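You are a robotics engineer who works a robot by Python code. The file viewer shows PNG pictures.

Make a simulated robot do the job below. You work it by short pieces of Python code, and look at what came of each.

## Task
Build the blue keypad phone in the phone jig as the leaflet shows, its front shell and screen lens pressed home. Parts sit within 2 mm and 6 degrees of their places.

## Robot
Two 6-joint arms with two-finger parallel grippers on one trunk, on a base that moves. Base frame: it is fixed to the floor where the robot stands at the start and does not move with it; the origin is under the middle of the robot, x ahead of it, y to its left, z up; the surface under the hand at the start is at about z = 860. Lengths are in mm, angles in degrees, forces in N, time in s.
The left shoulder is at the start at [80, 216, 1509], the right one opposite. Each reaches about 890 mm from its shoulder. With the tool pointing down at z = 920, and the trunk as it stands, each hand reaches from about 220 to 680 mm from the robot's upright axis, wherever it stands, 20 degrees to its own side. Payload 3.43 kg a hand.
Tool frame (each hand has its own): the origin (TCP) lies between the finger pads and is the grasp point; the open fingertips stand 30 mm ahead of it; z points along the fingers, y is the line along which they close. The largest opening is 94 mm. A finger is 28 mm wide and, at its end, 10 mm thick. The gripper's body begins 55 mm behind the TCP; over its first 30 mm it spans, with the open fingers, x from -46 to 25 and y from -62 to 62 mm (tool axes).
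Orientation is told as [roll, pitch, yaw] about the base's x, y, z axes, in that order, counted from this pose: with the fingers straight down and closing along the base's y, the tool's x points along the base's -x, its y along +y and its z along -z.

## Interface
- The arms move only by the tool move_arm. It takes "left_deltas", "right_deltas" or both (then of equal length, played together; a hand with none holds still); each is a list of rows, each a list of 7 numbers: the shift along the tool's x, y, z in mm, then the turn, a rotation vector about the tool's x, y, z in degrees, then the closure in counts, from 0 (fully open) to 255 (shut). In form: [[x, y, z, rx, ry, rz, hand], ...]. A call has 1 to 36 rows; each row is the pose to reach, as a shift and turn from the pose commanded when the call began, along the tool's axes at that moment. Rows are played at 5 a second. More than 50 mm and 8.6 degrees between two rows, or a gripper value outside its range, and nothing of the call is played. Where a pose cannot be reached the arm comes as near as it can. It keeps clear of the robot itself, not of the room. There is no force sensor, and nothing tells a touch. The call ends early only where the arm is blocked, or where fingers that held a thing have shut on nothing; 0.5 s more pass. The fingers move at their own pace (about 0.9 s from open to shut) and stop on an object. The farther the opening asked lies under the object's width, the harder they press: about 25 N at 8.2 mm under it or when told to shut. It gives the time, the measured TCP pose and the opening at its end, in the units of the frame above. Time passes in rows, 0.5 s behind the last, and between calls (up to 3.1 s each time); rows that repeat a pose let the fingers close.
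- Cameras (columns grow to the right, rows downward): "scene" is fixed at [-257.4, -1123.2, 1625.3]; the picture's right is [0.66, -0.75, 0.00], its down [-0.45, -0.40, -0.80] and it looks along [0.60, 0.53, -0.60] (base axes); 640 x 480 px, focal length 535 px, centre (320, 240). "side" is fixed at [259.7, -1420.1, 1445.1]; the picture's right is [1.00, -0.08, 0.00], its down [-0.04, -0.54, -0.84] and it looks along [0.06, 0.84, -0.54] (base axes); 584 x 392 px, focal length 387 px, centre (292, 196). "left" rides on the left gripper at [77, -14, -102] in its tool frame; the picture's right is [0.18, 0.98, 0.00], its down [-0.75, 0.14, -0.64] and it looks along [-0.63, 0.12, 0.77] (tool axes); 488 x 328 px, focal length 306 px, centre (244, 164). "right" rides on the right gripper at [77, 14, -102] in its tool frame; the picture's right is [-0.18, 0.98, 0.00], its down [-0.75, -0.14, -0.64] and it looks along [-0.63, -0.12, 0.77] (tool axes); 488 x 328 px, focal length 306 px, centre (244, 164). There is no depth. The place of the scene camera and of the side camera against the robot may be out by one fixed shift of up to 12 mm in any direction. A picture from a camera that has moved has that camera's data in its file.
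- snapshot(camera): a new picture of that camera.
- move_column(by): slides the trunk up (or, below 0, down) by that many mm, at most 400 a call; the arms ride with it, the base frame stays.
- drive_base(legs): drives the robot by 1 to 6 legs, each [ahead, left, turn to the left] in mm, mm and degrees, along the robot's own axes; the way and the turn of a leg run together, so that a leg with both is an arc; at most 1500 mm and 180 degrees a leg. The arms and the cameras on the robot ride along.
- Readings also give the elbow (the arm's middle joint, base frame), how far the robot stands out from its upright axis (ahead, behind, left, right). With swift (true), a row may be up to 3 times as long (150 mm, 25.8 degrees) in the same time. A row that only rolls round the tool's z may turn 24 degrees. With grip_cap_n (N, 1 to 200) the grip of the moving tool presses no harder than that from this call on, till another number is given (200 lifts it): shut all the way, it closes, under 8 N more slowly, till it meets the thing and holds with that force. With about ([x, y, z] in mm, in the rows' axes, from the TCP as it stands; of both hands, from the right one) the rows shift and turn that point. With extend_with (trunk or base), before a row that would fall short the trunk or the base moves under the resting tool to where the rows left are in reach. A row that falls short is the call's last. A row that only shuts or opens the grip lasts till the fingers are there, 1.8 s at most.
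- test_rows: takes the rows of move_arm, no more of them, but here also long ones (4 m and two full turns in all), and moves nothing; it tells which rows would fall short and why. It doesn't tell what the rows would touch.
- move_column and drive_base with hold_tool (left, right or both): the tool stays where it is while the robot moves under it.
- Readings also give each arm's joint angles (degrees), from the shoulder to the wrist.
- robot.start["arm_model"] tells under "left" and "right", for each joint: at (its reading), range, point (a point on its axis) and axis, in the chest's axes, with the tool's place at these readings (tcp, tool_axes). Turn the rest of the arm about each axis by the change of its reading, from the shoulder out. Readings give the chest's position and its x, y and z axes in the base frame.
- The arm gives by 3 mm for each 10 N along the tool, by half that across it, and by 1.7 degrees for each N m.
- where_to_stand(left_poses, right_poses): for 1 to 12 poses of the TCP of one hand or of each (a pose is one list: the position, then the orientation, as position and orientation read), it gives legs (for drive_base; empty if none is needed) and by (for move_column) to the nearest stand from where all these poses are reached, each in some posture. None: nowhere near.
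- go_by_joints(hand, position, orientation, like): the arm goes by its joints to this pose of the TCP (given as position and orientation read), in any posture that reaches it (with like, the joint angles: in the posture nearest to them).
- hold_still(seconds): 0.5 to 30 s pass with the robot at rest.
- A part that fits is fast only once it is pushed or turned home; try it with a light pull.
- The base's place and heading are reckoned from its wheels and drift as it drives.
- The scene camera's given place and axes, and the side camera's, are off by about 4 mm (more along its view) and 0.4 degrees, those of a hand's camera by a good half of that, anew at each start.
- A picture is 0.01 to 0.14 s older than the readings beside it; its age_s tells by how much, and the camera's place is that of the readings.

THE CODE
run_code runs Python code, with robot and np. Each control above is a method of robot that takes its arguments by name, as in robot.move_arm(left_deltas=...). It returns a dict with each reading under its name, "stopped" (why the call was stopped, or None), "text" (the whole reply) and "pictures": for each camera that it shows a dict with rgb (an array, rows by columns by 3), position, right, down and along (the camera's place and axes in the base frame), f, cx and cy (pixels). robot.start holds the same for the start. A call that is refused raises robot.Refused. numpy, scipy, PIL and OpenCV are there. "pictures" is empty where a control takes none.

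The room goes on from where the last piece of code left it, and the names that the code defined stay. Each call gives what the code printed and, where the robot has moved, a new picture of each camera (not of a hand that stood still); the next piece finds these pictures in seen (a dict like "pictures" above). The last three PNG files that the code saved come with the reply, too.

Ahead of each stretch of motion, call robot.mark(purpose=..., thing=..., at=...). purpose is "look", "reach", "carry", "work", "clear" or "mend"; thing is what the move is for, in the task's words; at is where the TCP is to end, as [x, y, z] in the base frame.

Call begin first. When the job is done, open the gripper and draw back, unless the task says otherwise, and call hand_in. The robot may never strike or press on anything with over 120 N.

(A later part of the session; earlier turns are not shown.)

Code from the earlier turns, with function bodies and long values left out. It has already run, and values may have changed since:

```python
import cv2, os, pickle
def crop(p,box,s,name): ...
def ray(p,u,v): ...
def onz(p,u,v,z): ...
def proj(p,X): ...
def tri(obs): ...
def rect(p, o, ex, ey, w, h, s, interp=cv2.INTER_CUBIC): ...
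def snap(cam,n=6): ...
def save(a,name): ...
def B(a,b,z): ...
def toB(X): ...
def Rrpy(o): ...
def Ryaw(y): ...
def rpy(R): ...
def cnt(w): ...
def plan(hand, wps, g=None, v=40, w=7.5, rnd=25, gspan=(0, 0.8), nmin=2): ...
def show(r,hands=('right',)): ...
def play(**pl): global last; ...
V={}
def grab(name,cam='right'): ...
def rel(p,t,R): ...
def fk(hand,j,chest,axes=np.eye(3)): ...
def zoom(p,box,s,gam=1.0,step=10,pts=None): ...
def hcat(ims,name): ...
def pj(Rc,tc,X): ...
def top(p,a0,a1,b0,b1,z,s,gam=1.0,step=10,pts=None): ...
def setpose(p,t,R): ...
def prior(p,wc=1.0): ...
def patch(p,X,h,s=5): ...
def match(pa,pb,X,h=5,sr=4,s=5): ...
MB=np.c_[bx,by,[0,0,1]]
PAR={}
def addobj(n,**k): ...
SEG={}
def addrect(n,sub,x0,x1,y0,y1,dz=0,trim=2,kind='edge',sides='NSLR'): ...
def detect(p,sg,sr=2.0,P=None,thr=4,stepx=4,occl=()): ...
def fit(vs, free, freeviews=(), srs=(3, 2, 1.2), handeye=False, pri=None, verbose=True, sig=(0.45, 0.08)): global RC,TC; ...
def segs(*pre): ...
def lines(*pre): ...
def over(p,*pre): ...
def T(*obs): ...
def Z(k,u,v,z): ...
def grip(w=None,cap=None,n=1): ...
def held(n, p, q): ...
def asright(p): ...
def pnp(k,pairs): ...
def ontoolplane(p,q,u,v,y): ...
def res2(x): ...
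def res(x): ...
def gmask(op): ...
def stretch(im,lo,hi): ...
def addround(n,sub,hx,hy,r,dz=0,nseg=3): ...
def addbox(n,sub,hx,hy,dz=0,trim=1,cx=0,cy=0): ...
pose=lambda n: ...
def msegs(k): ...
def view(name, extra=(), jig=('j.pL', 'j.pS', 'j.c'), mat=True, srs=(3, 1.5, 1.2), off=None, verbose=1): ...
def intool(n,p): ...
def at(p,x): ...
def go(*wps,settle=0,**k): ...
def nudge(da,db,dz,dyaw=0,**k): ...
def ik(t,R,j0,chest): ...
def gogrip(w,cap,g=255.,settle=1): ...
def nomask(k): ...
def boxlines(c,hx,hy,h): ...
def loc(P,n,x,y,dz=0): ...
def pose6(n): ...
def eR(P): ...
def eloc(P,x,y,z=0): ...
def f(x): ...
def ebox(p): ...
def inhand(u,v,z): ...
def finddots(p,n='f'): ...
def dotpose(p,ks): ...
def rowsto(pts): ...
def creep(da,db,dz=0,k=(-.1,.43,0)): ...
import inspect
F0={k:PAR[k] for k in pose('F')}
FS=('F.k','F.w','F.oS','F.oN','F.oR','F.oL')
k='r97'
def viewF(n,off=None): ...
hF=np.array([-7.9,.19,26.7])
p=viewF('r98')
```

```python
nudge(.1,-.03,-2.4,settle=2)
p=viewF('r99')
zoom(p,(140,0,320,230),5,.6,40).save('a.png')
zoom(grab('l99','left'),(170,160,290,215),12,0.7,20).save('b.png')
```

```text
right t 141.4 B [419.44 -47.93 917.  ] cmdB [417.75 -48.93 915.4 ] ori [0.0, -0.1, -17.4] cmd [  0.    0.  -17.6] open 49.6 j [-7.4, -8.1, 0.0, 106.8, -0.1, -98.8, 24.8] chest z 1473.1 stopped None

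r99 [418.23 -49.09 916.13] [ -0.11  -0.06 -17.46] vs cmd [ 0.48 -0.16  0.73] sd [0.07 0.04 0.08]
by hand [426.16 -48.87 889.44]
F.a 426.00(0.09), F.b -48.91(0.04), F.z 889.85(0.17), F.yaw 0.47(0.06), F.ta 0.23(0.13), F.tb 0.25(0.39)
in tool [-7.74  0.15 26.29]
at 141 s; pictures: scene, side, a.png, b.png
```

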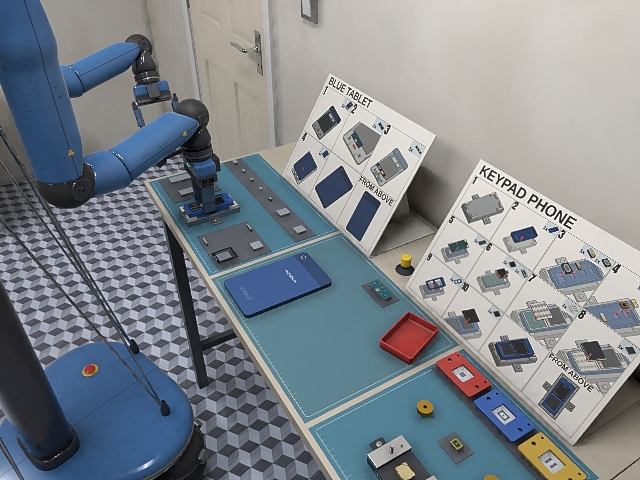

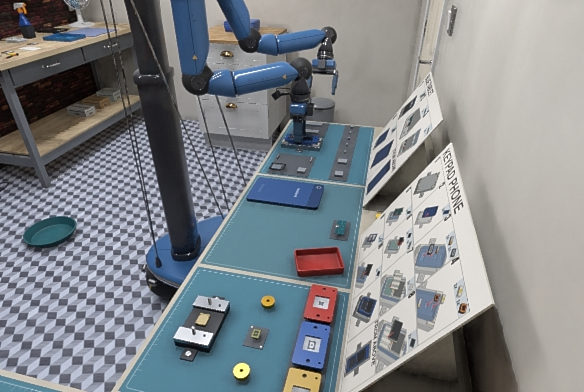

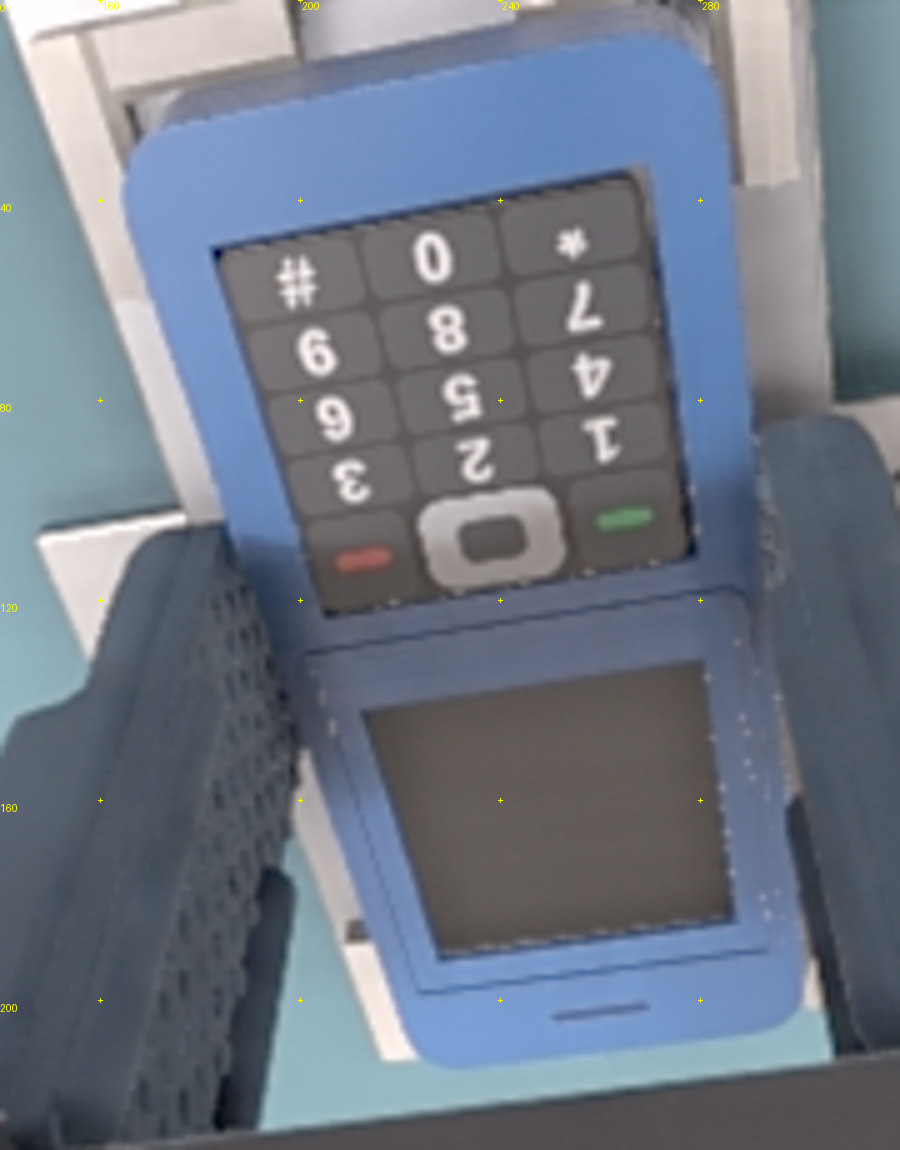

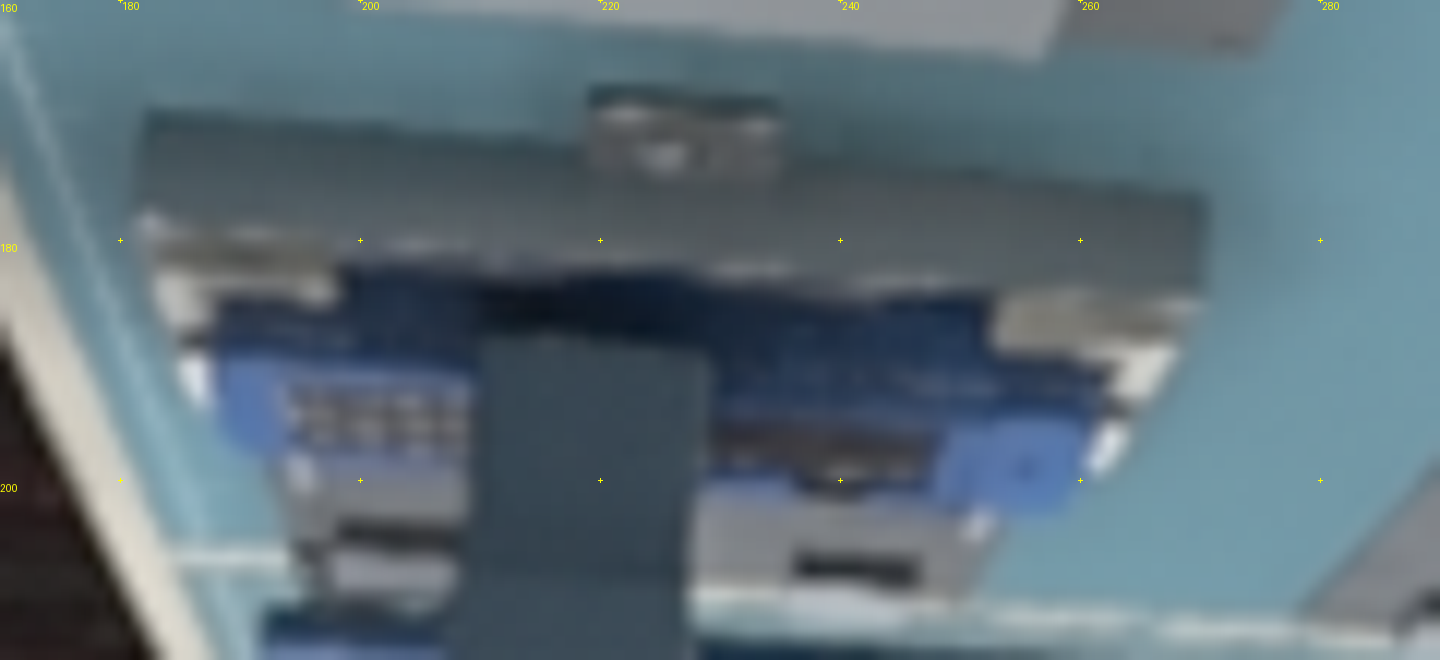

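```python
robot.mark(purpose='work',thing='front shell',at=B(418.2,-49.2,915.3).round().tolist())
nudge(0,-.2,-4.6,v=3,settle=1)
p=viewF('r100',off=(.4,0,4.8))
zoom(p,(140,0,320,230),5,.6,40).save('a.png')
zoom(grab('l100','left'),(170,160,290,215),12,0.7,20).save('b.png')
```

```text
right t 142.5 B [419.18 -49.38 915.9 ] cmdB [417.75 -49.13 910.8 ] ori [0.0, 0.0, -17.4] cmd [  0.    0.  -17.6] open 49.6 j [-7.3, -7.9, 0.0, 106.4, -0.1, -98.6, 24.7] chest z 1474.1 stopped None

r100 [418.57 -49.31 915.25] [ -0.15   0.07 -17.48] vs cmd [ 0.82 -0.18  4.45] sd [0.07 0.04 0.08]
by hand [426.43 -49.12 888.54]
F.a 426.25(0.09), F.b -49.16(0.04), F.z 888.99(0.17), F.yaw 0.44(0.07), F.ta 0.05(0.13), F.tb 0.13(0.38)
in tool [-7.72  0.14 26.25]
at 143 s; pictures: scene, side, a.png, b.png
```

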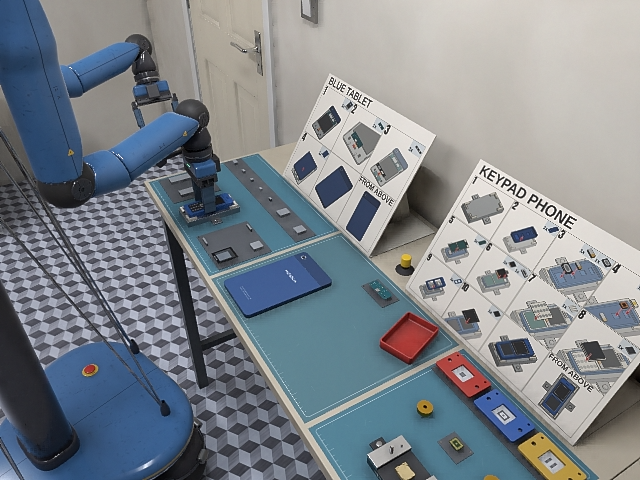

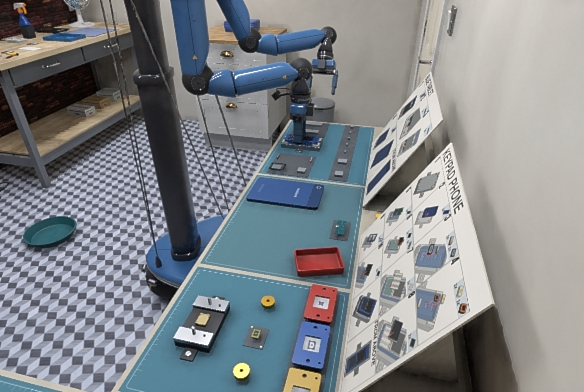

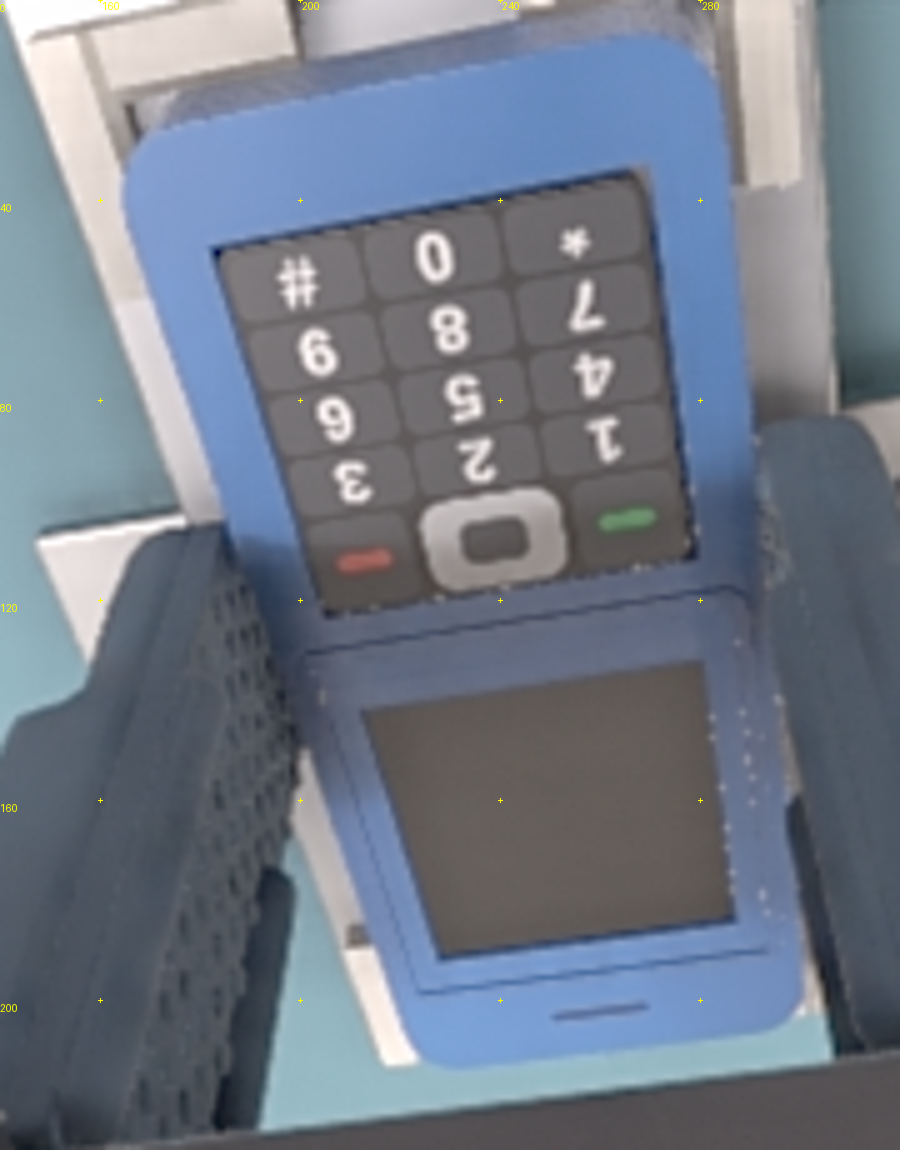

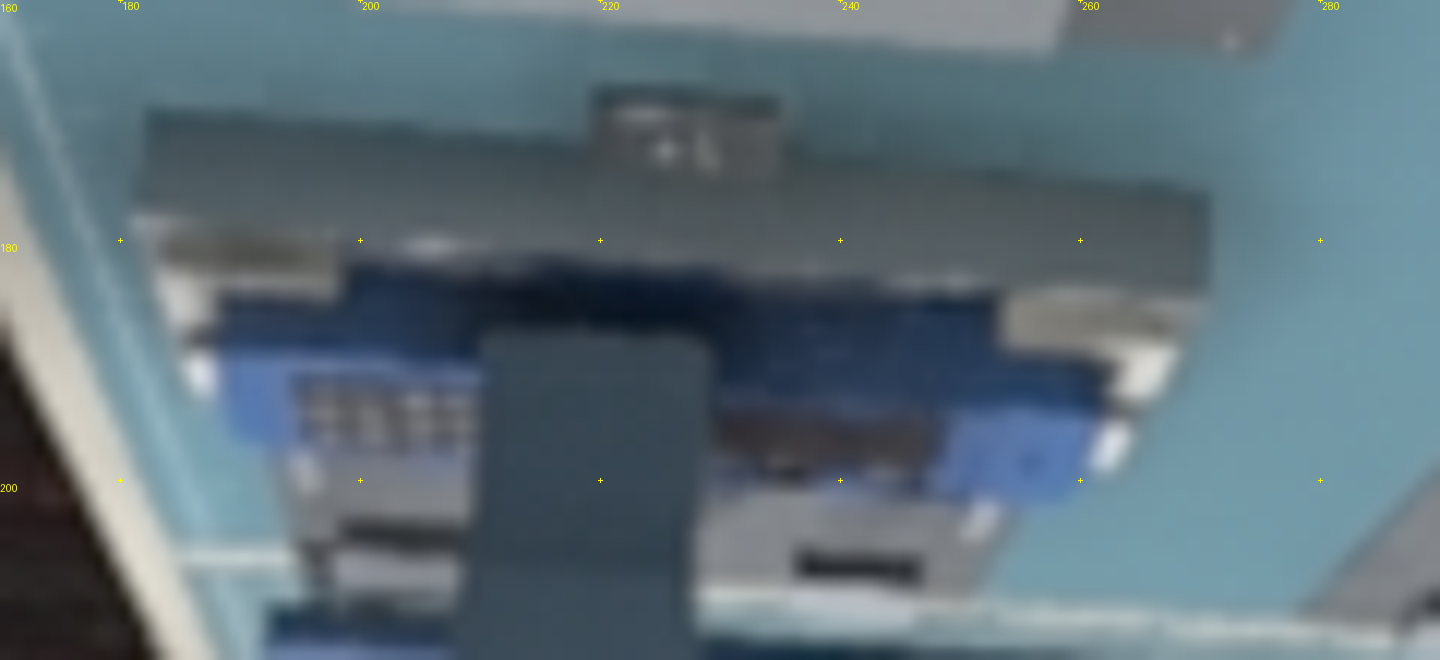

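```python
keep={k:PAR[k] for k in pose6('F')}
PAR.update(F0);PAR['F.ta']=0.;PAR['F.tb']=0.
fit({'r95':segs('F.w','F.oS','F.oN','F.oR','F.oL','F.kS','F.kR','F.kL')},pose6('F'),srs=(2,1.2));print(intool('F',V['r95']),F0)
PAR.update(keep)
nudge(-.15,0,-3.5,v=3,settle=1)
p=viewF('r101',off=(1,-.2,7.8))
go((417.9,-49.13,918.2),v=5,settle=1)
p=view('r102',('j.pL','j.cb1-1','j.cb-1-1','j.cb-11'),jig=(),off=(.4,-.2,-.6))
X=at(p,hF);print('by hand',X.round(2));addobj('F',a=X[0],b=X[1],z=X[2],yaw=rpy(p['Rt'])[2]+17.9,ta=0,tb=0)
fit({'r102':segs('F.w','F.oS','F.oN','F.oR','F.oL','F.kS','F.kR','F.kL')},pose6('F'),srs=(2,1.2));print('in tool',intool('F',p).round(2))
hcat([zoom(V[k],(140,0,320,230),4,.6,40) for k in ('r101','r102')],'a.png')
zoom(grab('l102','left'),(170,160,290,215),12,0.7,20).save('b.png')
```

```text
F.a 426.72(0.08), F.b -161.77(0.04), F.z 873.72(0.16), F.yaw 6.46(0.06), F.ta 0.22(0.13), F.tb 0.12(0.37)
[-8.82378287  0.88448148 27.47258125] {'F.a': np.float64(426.6806502980643), 'F.b': np.float64(-161.79153223698066), 'F.z': np.float64(873.7838826687673), 'F.yaw': np.float64(6.3742667796621)}
right t 143.4 B [419.08 -49.42 915.8 ] cmdB [417.6  -49.13 907.3 ] ori [-0.1, -0.2, -17.4] cmd [  0.    0.  -17.6] open 49.6 j [-7.2, -7.9, 0.0, 106.4, -0.1, -98.4, 24.6] chest z 1473.7 stopped None

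r101 [418.5  -49.32 915.21] [ -0.13  -0.1  -17.49] vs cmd [ 0.9  -0.19  7.91] sd [0.07 0.04 0.08]
by hand [426.44 -49.12 888.52]
F.a 426.25(0.09), F.b -49.15(0.04), F.z 888.97(0.17), F.yaw 0.43(0.07), F.ta 0.06(0.13), F.tb 0.08(0.37)
in tool [-7.71  0.15 26.25]
right t 144.7 B [419.31 -48.82 918.  ] cmdB [417.9  -49.13 918.2 ] ori [-0.1, -0.1, -17.4] cmd [  0.    0.  -17.6] open 49.6 j [-7.5, -8.1, 0.0, 107.1, -0.1, -98.9, 24.9] chest z 1473.4 stopped None

r102 [418.2  -48.99 916.73] [ -0.13  -0.1  -17.46] vs cmd [ 0.3   0.14 -1.47] sd [0.09 0.05 0.08]
by hand [426.14 -48.78 890.04]
F.a 425.93(0.09), F.b -48.82(0.04), F.z 890.54(0.17), F.yaw 0.43(0.06), F.ta 0.00(0.13), F.tb 0.04(0.38)
in tool [-7.69  0.15 26.2 ]
at 145 s; pictures: scene, side, a.png, b.png
```

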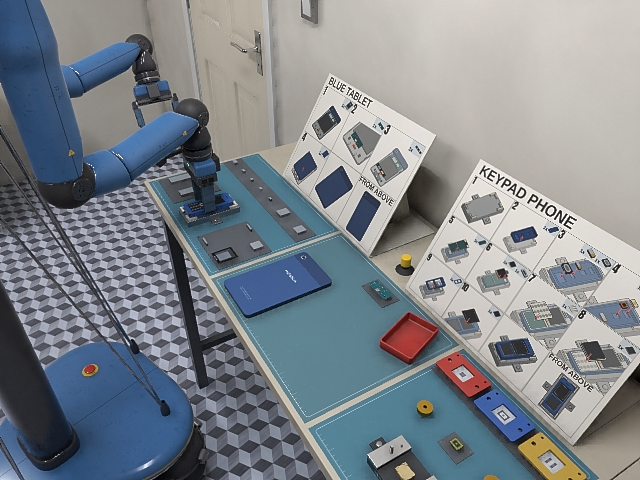

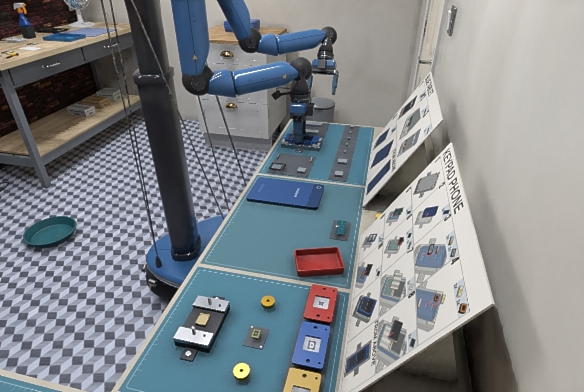

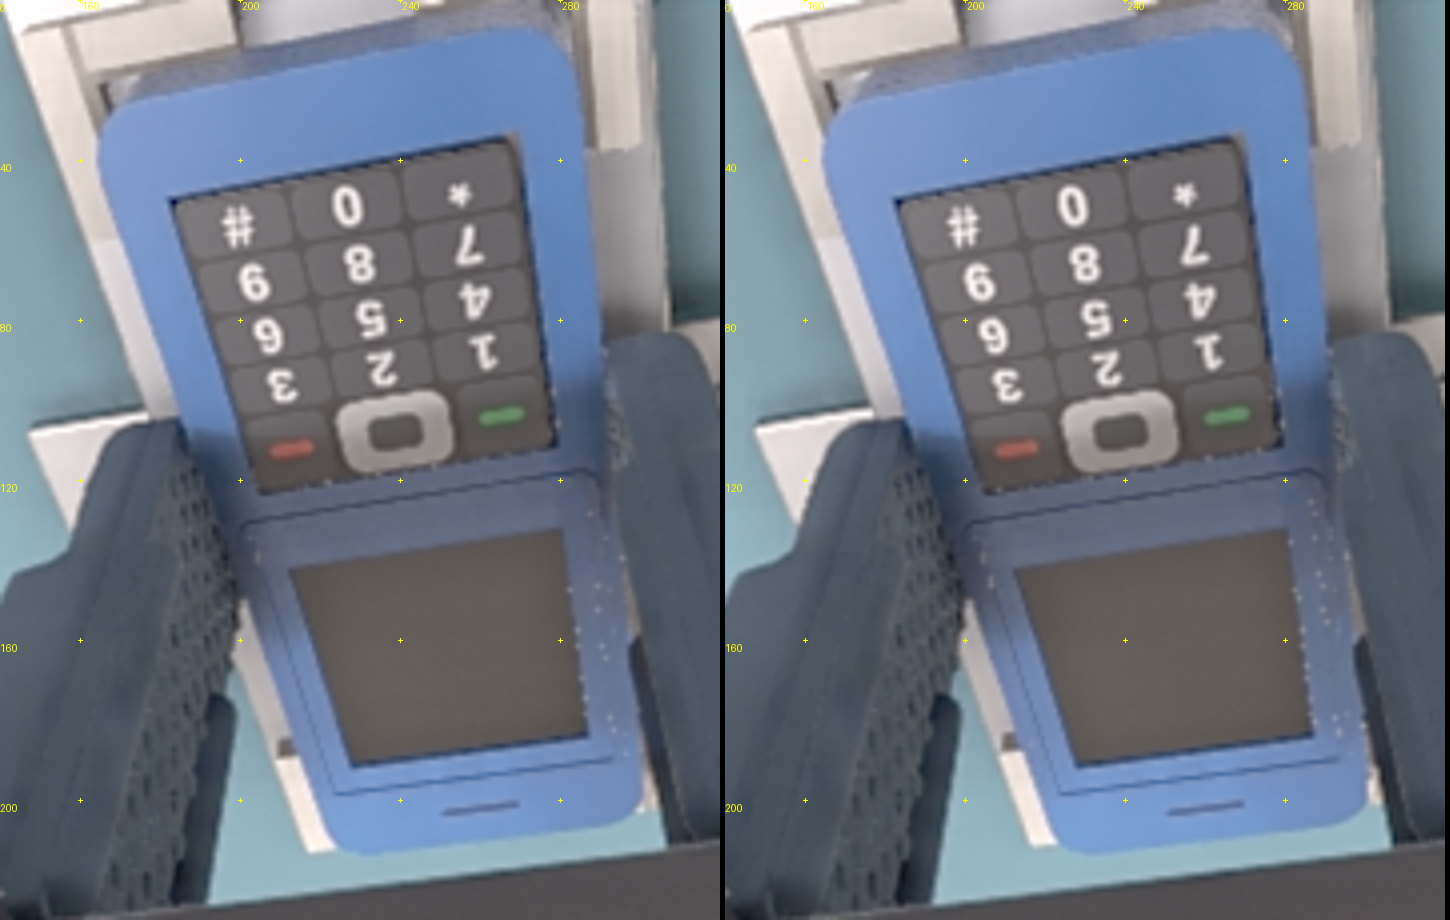

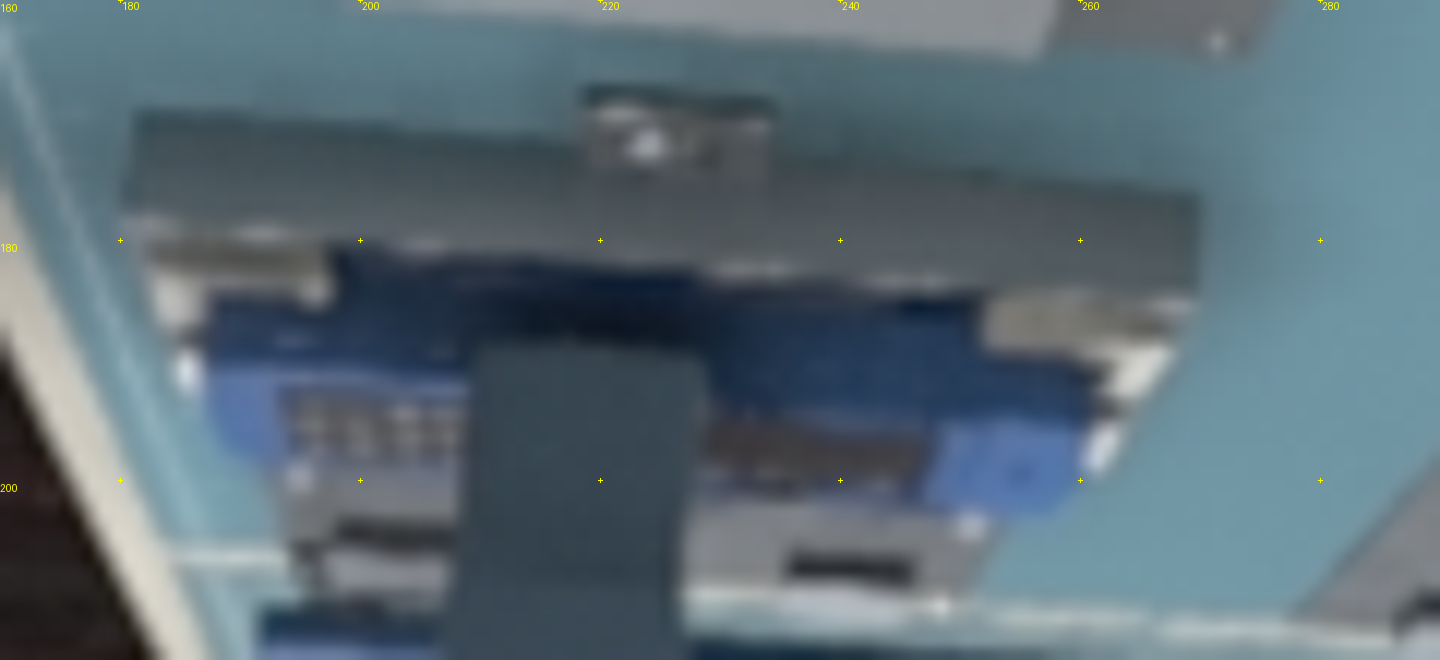

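```python
def shift(k1,k2,box):
    a,b=[np.ascontiguousarray(V[k]['rgb'][box[1]:box[3],box[0]:box[2]].mean(2),np.float32) for k in (k1,k2)]
    W=np.eye(2,3,dtype=np.float32);cc,W=cv2.findTransformECC(a,b,W,cv2.MOTION_TRANSLATION,(3,100,1e-6),None,1);return W[:,2].round(2),round(cc,3)
for k in ('r97','r98','r99','r100','r102'): print(k,'keys',shift('r101',k,(205,55,265,112)),'slot',shift('r101',k,(244,197,278,208)),'ear',shift('r101',k,(315,65,350,112)))
robot.mark(purpose='clear',thing='front shell',at=B(418.2,-49.1,915.3).round().tolist())
rows,end=plan('right',[(B(417.9,-49.15,914.6),None)],v=4,nmin=2)
rows+=[rows[-1][:6]+[cnt(60)]];end[2]=cnt(60)
rows.insert(-1,rows[-2])
play(right=(rows,end))
p=view('r103',('j.pL','j.cb1-1','j.cb-1-1','j.cb-11'),jig=(),off=(.4,-.2,-.6))
addobj('F',a=426.3,b=-49,z=888.8,yaw=.43,ta=0,tb=0)
fit({'r103':segs('F.w','F.oS','F.oN','F.oR','F.oL','F.kS','F.kL')},pose6('F'),srs=(2,1.2),verbose=2)
zoom(p,(140,0,320,230),5,.6,40).save('a.png')
zoom(grab('l103','left'),(170,160,290,215),12,0.7,20).save('b.png')
```

```text
r97 keys (array([ 0.86, -5.04], dtype=float32), 0.956) slot (array([0.04, 0.17], dtype=float32), 0.824) ear (array([-1.45, -4.27], dtype=float32), 0.966)
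r98 keys (array([-0.11, -0.89], dtype=float32), 0.984) slot (array([0.05, 0.17], dtype=float32), 0.826) ear (array([-0.83, -0.88], dtype=float32), 0.988)
r99 keys (array([-0.4 , -0.22], dtype=float32), 0.972) slot (array([0.07, 0.15], dtype=float32), 0.825) ear (array([-0.61, -0.37], dtype=float32), 0.98)
r100 keys (array([-0.  , -0.12], dtype=float32), 0.996) slot (array([0.02, 0.16], dtype=float32), 0.825) ear (array([0.01, 0.06], dtype=float32), 0.995)
r102 keys (array([0.06, 0.01], dtype=float32), 0.999) slot (array([-0.02, -0.01], dtype=float32), 0.994) ear (array([-0.93, -0.93], dtype=float32), 0.982)
right t 146.4 B [418.64 -49.35 914.  ] cmdB [417.9  -49.15 914.6 ] ori [-0.1, 0.0, -17.3] cmd [  0.    0.  -17.6] open 59.6 j [-7.3, -8.1, 0.0, 106.5, -0.1, -98.4, 24.7] chest z 1473.4 stopped None

r103 [418.26 -49.39 913.86] [ -0.08  -0.02 -17.44] vs cmd [ 0.36 -0.24 -0.74] sd [0.1  0.05 0.08]
F.a 426.20(0.10), F.b -49.17(0.04), F.z 888.71(0.19), F.yaw 0.36(0.07), F.ta 0.32(0.15), F.tb -0.06(0.37)
r103 F.oN n16 -0.11~0.07; r103 F.oS n16 0.05~0.16; r103 F.oL n43 0.20~0.15; r103 F.oR n49 -0.29~0.17; r103 F.kS n16 -0.06~0.02; r103 F.kL n16 -0.17~0.10; r103 F.wN n15 0.14~0.02; r103 F.wS n15 0.02~0.05; r103 F.wL n16 -0.06~0.10; r103 F.wR n16 0.12~0.05
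at 146 s; pictures: scene, right, side, a.png, b.png
```

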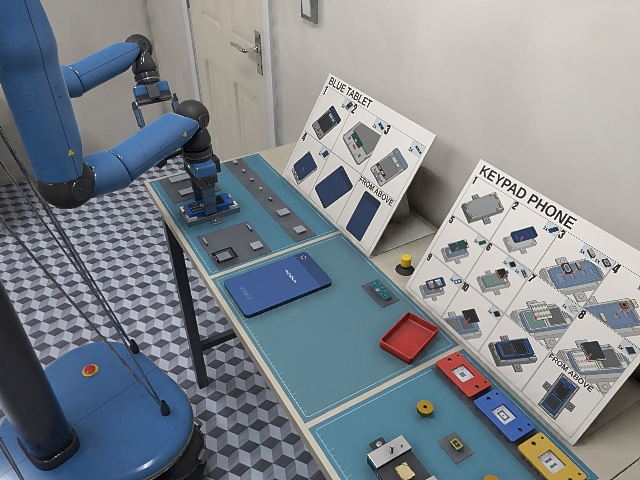

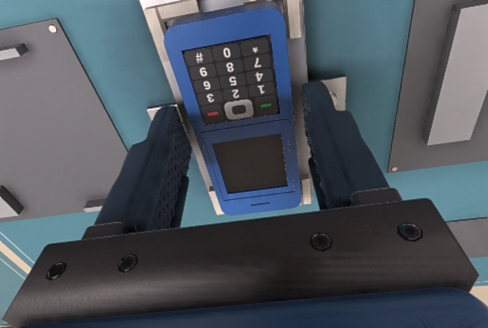

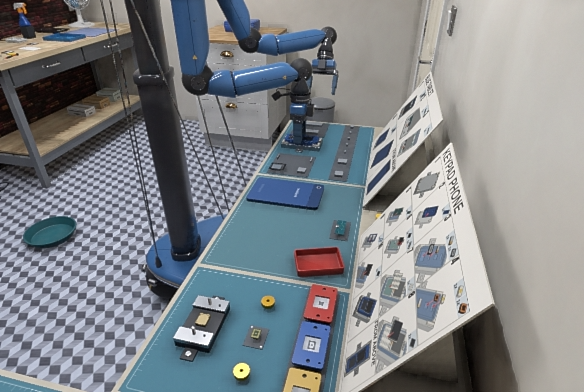

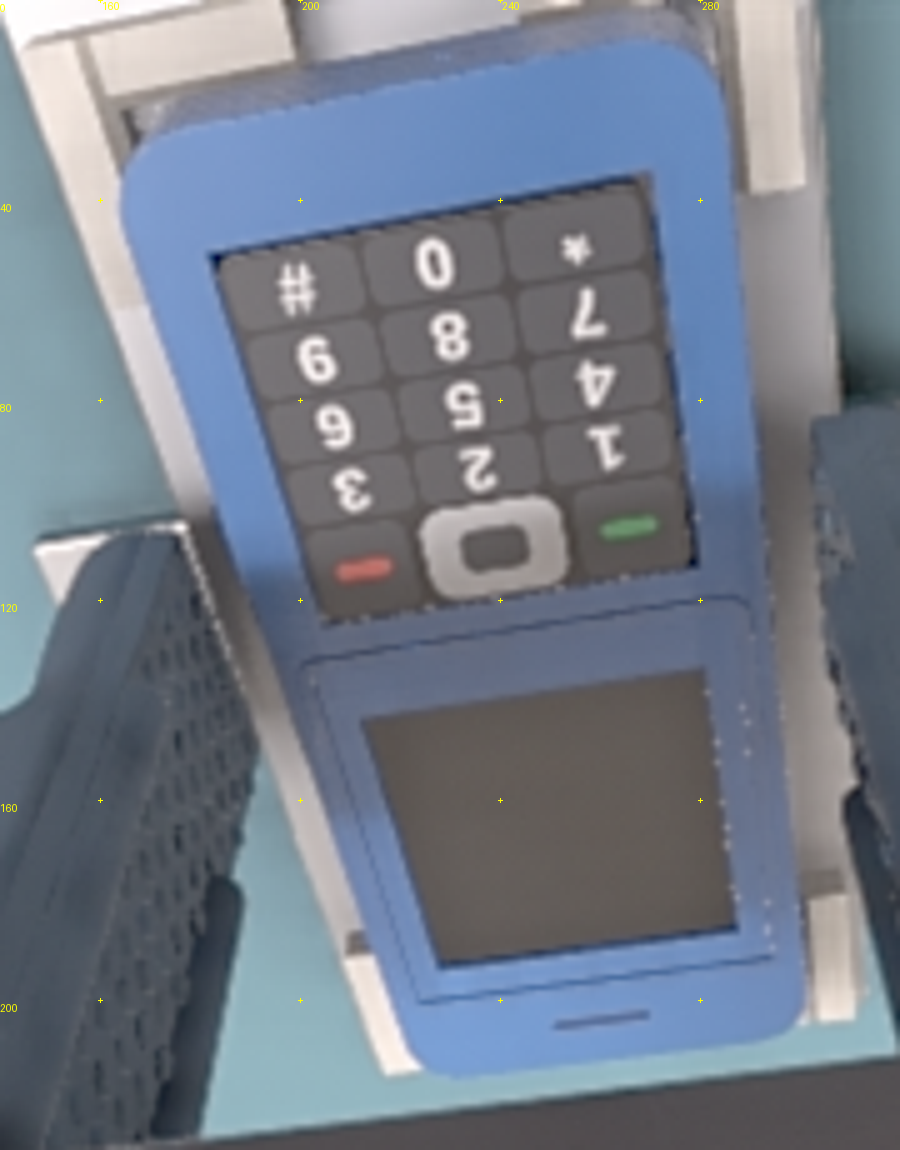

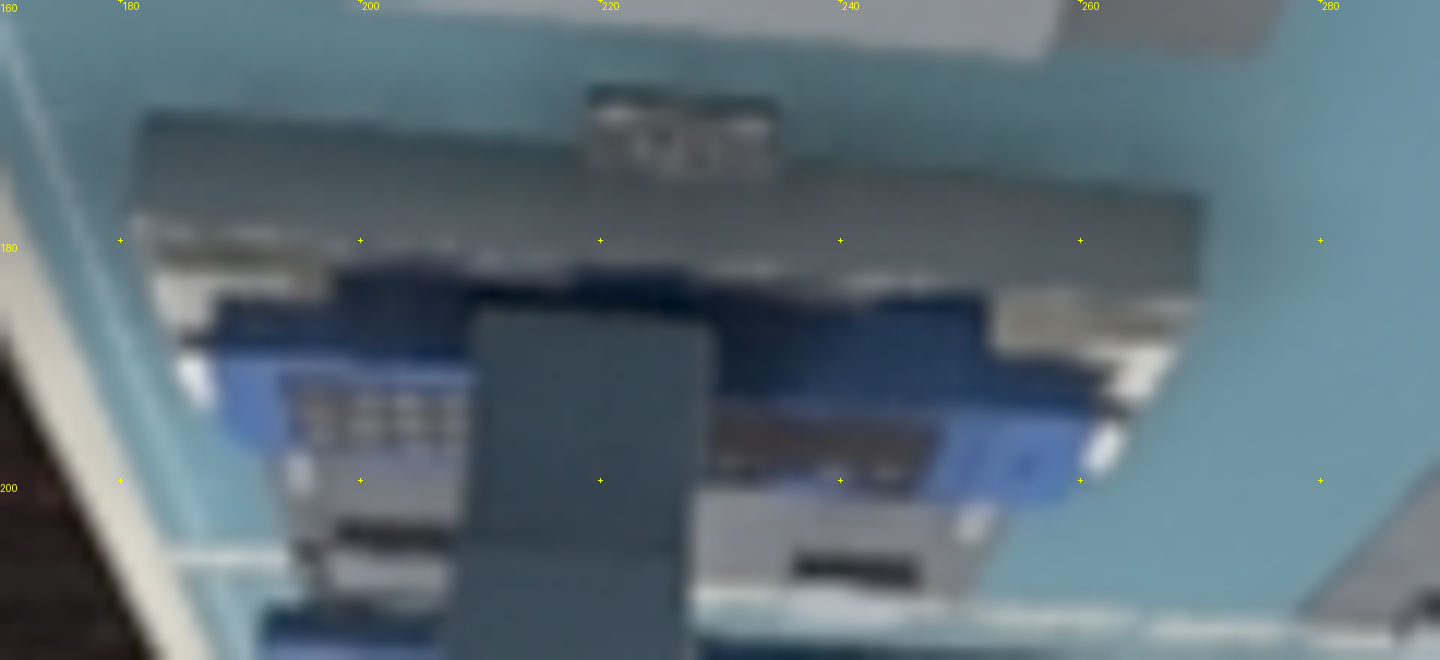

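```python
FH={k:PAR[k] for k in pose6('F')}
hcat([top(V[k],358,420,-266,-210,871.5,8,0.7,10) for k in ('r1','r95','r96')],'a.png')
zoom(V['r95'],(0,10,145,135),9,.6,20).save('b.png')
p=V['r85'];c=proj(p,B(446,-159,874));print(c)
zoom(p,(int(c[0])-75,0,min(488,int(c[0])+75),int(c[1])+75),9,.7,20).save('c.png')
```

```text
[415.14200543  59.25631769]
at 146 s; pictures: a.png, b.png, c.png
```

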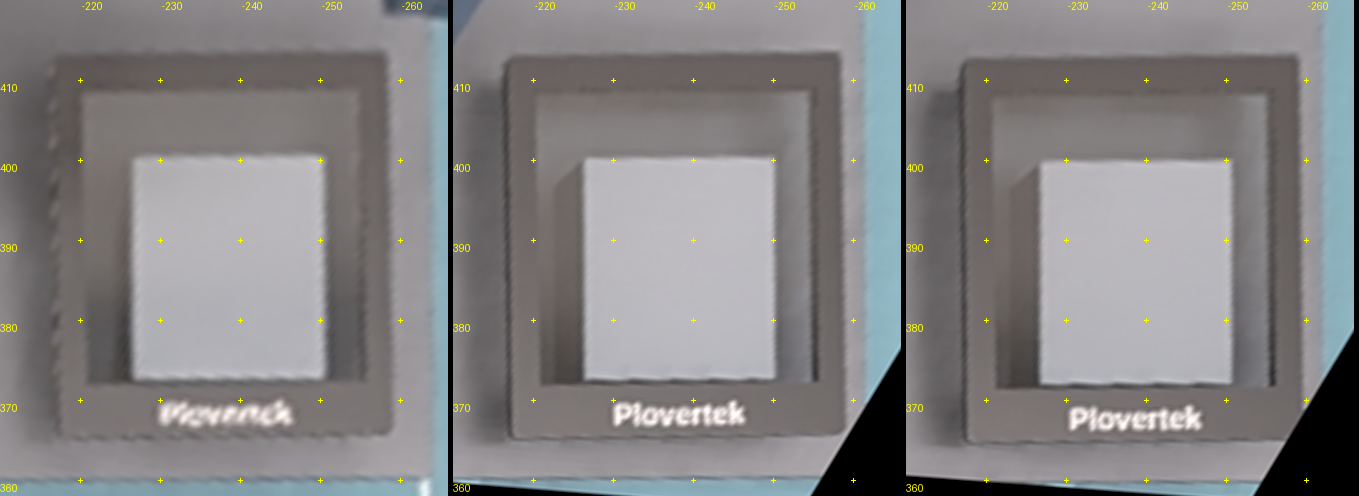

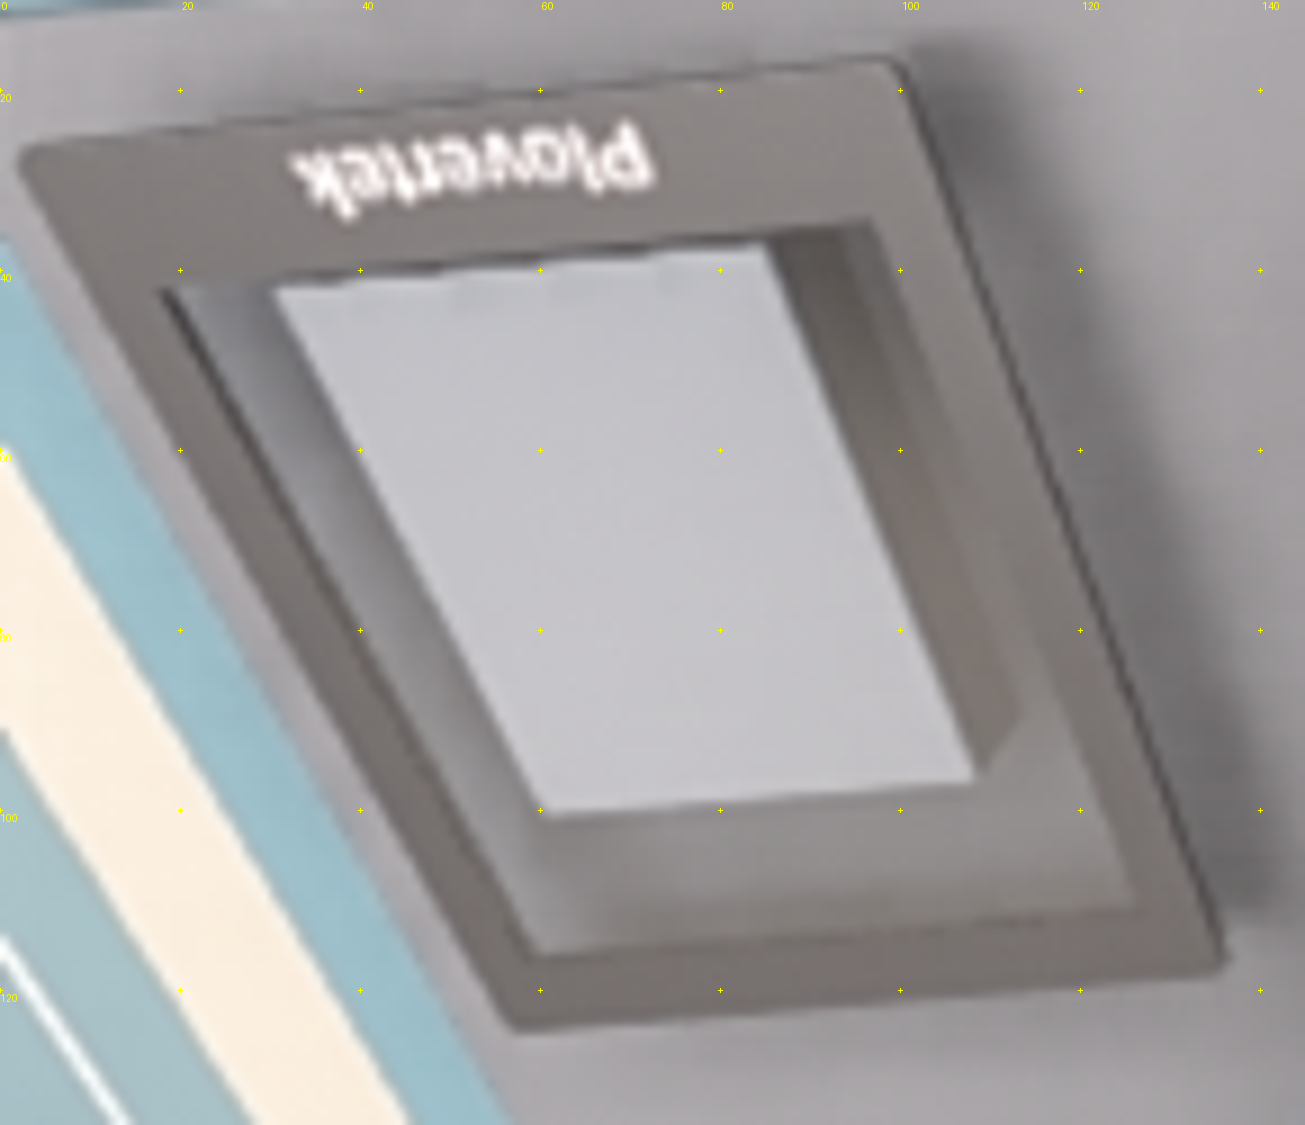

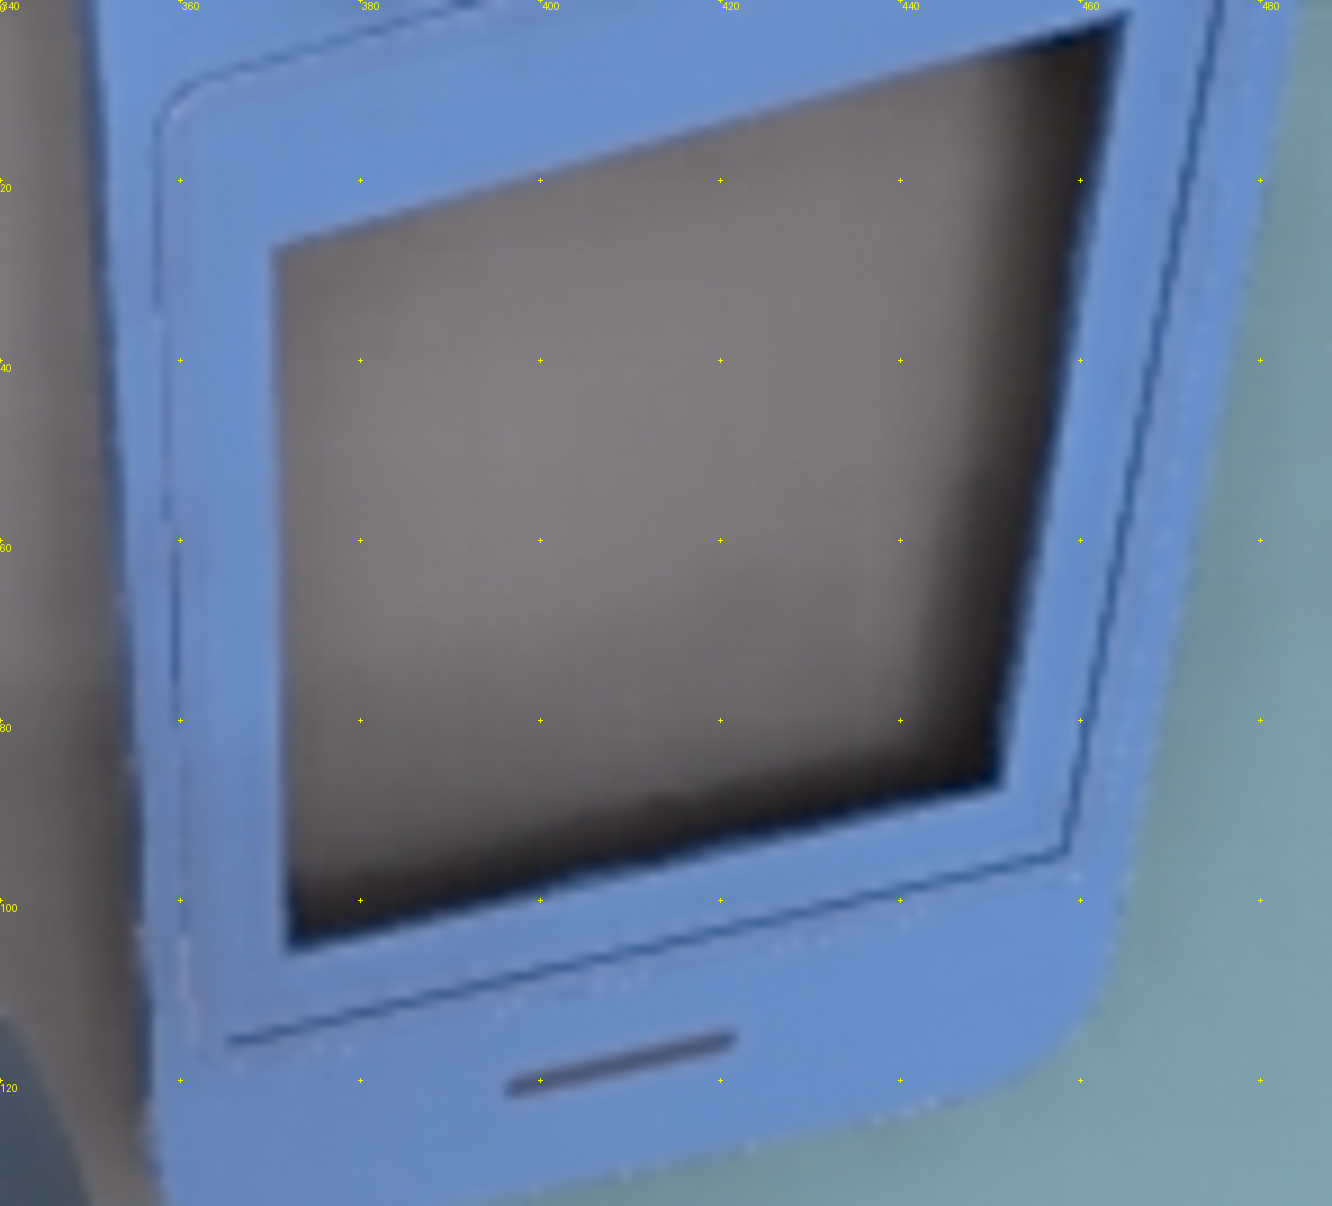

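```python
src=inspect.getsource(detect).replace("    elif kind=='ridge'","    elif kind=='valley': E=gaussian_filter1d(I.mean(2),4,axis=1,order=2)*100\n    elif kind=='ridge'")
exec(src)
addobj('L',a=389.3,b=-238,z=871.4,yaw=1.2)
addbox('L','o',24,21,0,2);addbox('L','i',18.3,17.4,0,1.5,cx=1.2);addbox('L','b',24,21,-1.1,2)
vs={'r95':['L.oN','L.oR','L.iS','L.iL','L.oS'],'r96':['L.oN','L.oR','L.iS','L.iL','L.oS'],'r1':['L.oN','L.oR','L.iS','L.iL','L.oS']}
for k in ('r84','r0','r85'):
    print(k,proj(V[k],B(389,-238,871)).round(),proj(V[k],B(413,-238,871)).round())
vs['r84']=['L.oN','L.oR','L.iL']
fit(vs,pose('L')+['L.ox','L.ix','L.iy'],srs=(2,1.2),verbose=2)
# bead lines
def bead(n):
    PAR.update({n+'.rN':42.8,n+'.rS':-7.5,n+'.rL':21.5,n+'.rR':-21.5,n+'.rLo':22.8,n+'.rRo':-22.8,n+'.rdz':.35})
    for sd in 'NS': SEG[n+'.r'+sd]=(lambda P,sd=sd:(loc(P,n,P[n+'.r'+sd],-18,P[n+'.rdz']),loc(P,n,P[n+'.r'+sd],18,P[n+'.rdz'])),'valley')
    for sd in ('L','R','Lo','Ro'): SEG[n+'.r'+sd]=(lambda P,sd=sd:(loc(P,n,-3,P[n+'.r'+sd],P[n+'.rdz']),loc(P,n,40,P[n+'.r'+sd],P[n+'.rdz'])),'valley')
bead('F');PAR.update(F0);PAR['F.ta']=0.;PAR['F.tb']=0.
fit({'r85':['F.rN','F.rS','F.rL','F.rRo'],'r86':['F.rN','F.rS','F.rL','F.rRo'],'r91':['F.rN','F.rS','F.rR','F.rLo'],'r94':['F.rN','F.rS','F.rR'],'r95':['F.rN','F.rS','F.rR'],'r84':['F.rN','F.rS']},['F.rN','F.rS','F.rL','F.rR','F.rLo','F.rRo','F.rdz'],srs=(2,1.2),verbose=2)
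def prof(k,A,C,w=4):
    p=V[k];X=(A+(C-A)*np.linspace(0,1,120)[:,None])@MB.T;uv=proj(p,X);t=uv[-1]-uv[0];t/=np.linalg.norm(t);nn=np.array([-t[1],t[0]]);d=np.arange(-w,w+.01,.25)
    ok=(uv[:,0]>5)&(uv[:,0]<483)&(uv[:,1]>5);G=uv[ok][:,None]+nn*d[None,:,None]-.5
    I=cv2.remap(np.ascontiguousarray(p['rgb'],np.float32),G[...,0].astype(np.float32),G[...,1].astype(np.float32),cv2.INTER_CUBIC).mean(0)
    up=((proj(p,X+[0,0,1])-uv)[ok]@nn).mean()
    return d,I,up
for k,s in (('r85','F.rL'),('r85','F.rN'),('r91','F.rR'),('r85','F.wL'),('r91','F.oL'),('r95','L.oL'),('r96','L.oL'),('r95','L.iR')):
    d,I,up=prof(k,*SEG[s][0](PAR),w=3.5);print(k,s,'px/mm up %.2f'%up,I[::2].mean(1).round().astype(int).tolist())
PAR.update(FH)
```

```text
r84 [39. 65.] [ 62. 103.]
r0 [ 443. -362.] [ 414. -264.]
r85 [208. -66.] [222.   8.]
L.a 389.33(0.09), L.b -238.07(0.18), L.z 871.15(0.24), L.yaw 0.87(0.11), L.ox 24.15(0.05), L.ix 18.32(0.07), L.iy 17.25(0.09)
r95 L.oN n19 0.05~0.07; r95 L.oR n22 0.10~0.03; r95 L.iS n9 0.99~0.13; r95 L.iL n14 -0.01~0.05; r95 L.oS n18 0.05~0.08; r96 L.oN n19 -0.55~0.06; r96 L.iS n12 -0.14~0.17; r96 L.iL n14 0.75~0.04; r1 L.oN n19 0.16~0.05; r1 L.oR n22 0.00~0.04; r1 L.iS n14 0.86~0.12; r1 L.iL n14 -0.22~0.06; r1 L.oS n19 -0.01~0.05; r84 L.oN n19 0.01~0.06; r84 L.oR n11 -0.17~0.03; r84 L.iL n15 -0.02~0.08
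F.rN 42.79(0.11), F.rS -7.63(0.08), F.rL 21.18(0.10), F.rR -21.26(0.10), F.rLo 23.17(0.14), F.rRo -22.66(0.08), F.rdz 0.62(0.13)
r85 F.rN n17 -0.05~0.03; r85 F.rL n18 0.10~0.06; r85 F.rRo n21 0.73~0.23; r86 F.rN n17 -0.08~0.03; r86 F.rS n3 -0.17~0.03; r86 F.rL n11 -1.24~0.02; r86 F.rRo n18 -0.33~0.21; r91 F.rN n9 0.05~0.01; r91 F.rS n17 0.11~0.02; r91 F.rR n21 -0.12~0.04; r91 F.rLo n12 0.01~0.02; r94 F.rS n17 0.10~0.03; r94 F.rR n19 -0.08~0.03; r95 F.rN n17 0.15~0.05; r95 F.rS n17 0.14~0.05; r95 F.rR n21 0.13~0.05; r84 F.rN n13 0.02~0.02; r84 F.rS n17 -0.20~0.08
r85 F.rL px/mm up -1.44 [120, 118, 118, 120, 119, 111, 91, 77, 84, 104, 118, 121, 120, 118, 118]
r85 F.rN px/mm up 1.20 [114, 115, 116, 117, 116, 106, 88, 80, 92, 107, 114, 115, 115, 116, 117]
r91 F.rR px/mm up 1.19 [135, 140, 140, 140, 137, 123, 102, 95, 110, 128, 136, 136, 135, 132, 128]
r85 F.wL px/mm up -1.38 [121, 121, 122, 123, 125, 124, 114, 92, 68, 50, 37, 27, 21, 19, 18]
r91 F.oL px/mm up 1.03 [48, 45, 44, 44, 44, 50, 66, 91, 115, 126, 128, 124, 116, 111, 113]
r95 L.oL px/mm up 0.96 [67, 67, 69, 69, 67, 57, 45, 45, 59, 74, 80, 79, 78, 77, 76]
r96 L.oL px/mm up 0.98 [65, 65, 66, 67, 68, 67, 61, 49, 43, 51, 67, 76, 78, 76, 75]
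r95 L.iR px/mm up 1.42 [98, 100, 103, 104, 100, 86, 67, 54, 53, 59, 67, 70, 70, 70, 69]
at 146 s; pictures: none, as the robot has not moved
```

```python
robot.mark(purpose='reach',thing='screen lens',at=B(389.3,-238,900.3).round().tolist())
go((417.9,-49.3,936),(389.3,-234,930,-17.1),(389.3,-237.6,902.3,-17.1),g=cnt(52),gspan=(.45,1),v=30,rnd=11,settle=2)
p=view('r104',jig=(),off=(0,-.5,-.8))
zoom(p,(0,0,488,328),3,.7,40,over(p,'L.o','L.i',*msegs('r104'))).save('a.png')
```

```text
right t 149.2 B [ 389.5  -238.62  902.3 ] cmdB [ 389.3 -237.6  902.3] ori [0.1, 0.0, -17.4] cmd [  0.    0.  -17.1] open 51.7 j [31.4, -16.3, 0.0, 111.5, 0.1, -95.2, -14.0] chest z 1473.4 stopped None

r104 [ 389.2  -237.64  902.23] [ -0.01  -0.01 -17.5 ] vs cmd [-0.1  -0.04 -0.07] sd [0.07 0.07 0.13]
at 149 s; pictures: scene, right, side, a.png
```

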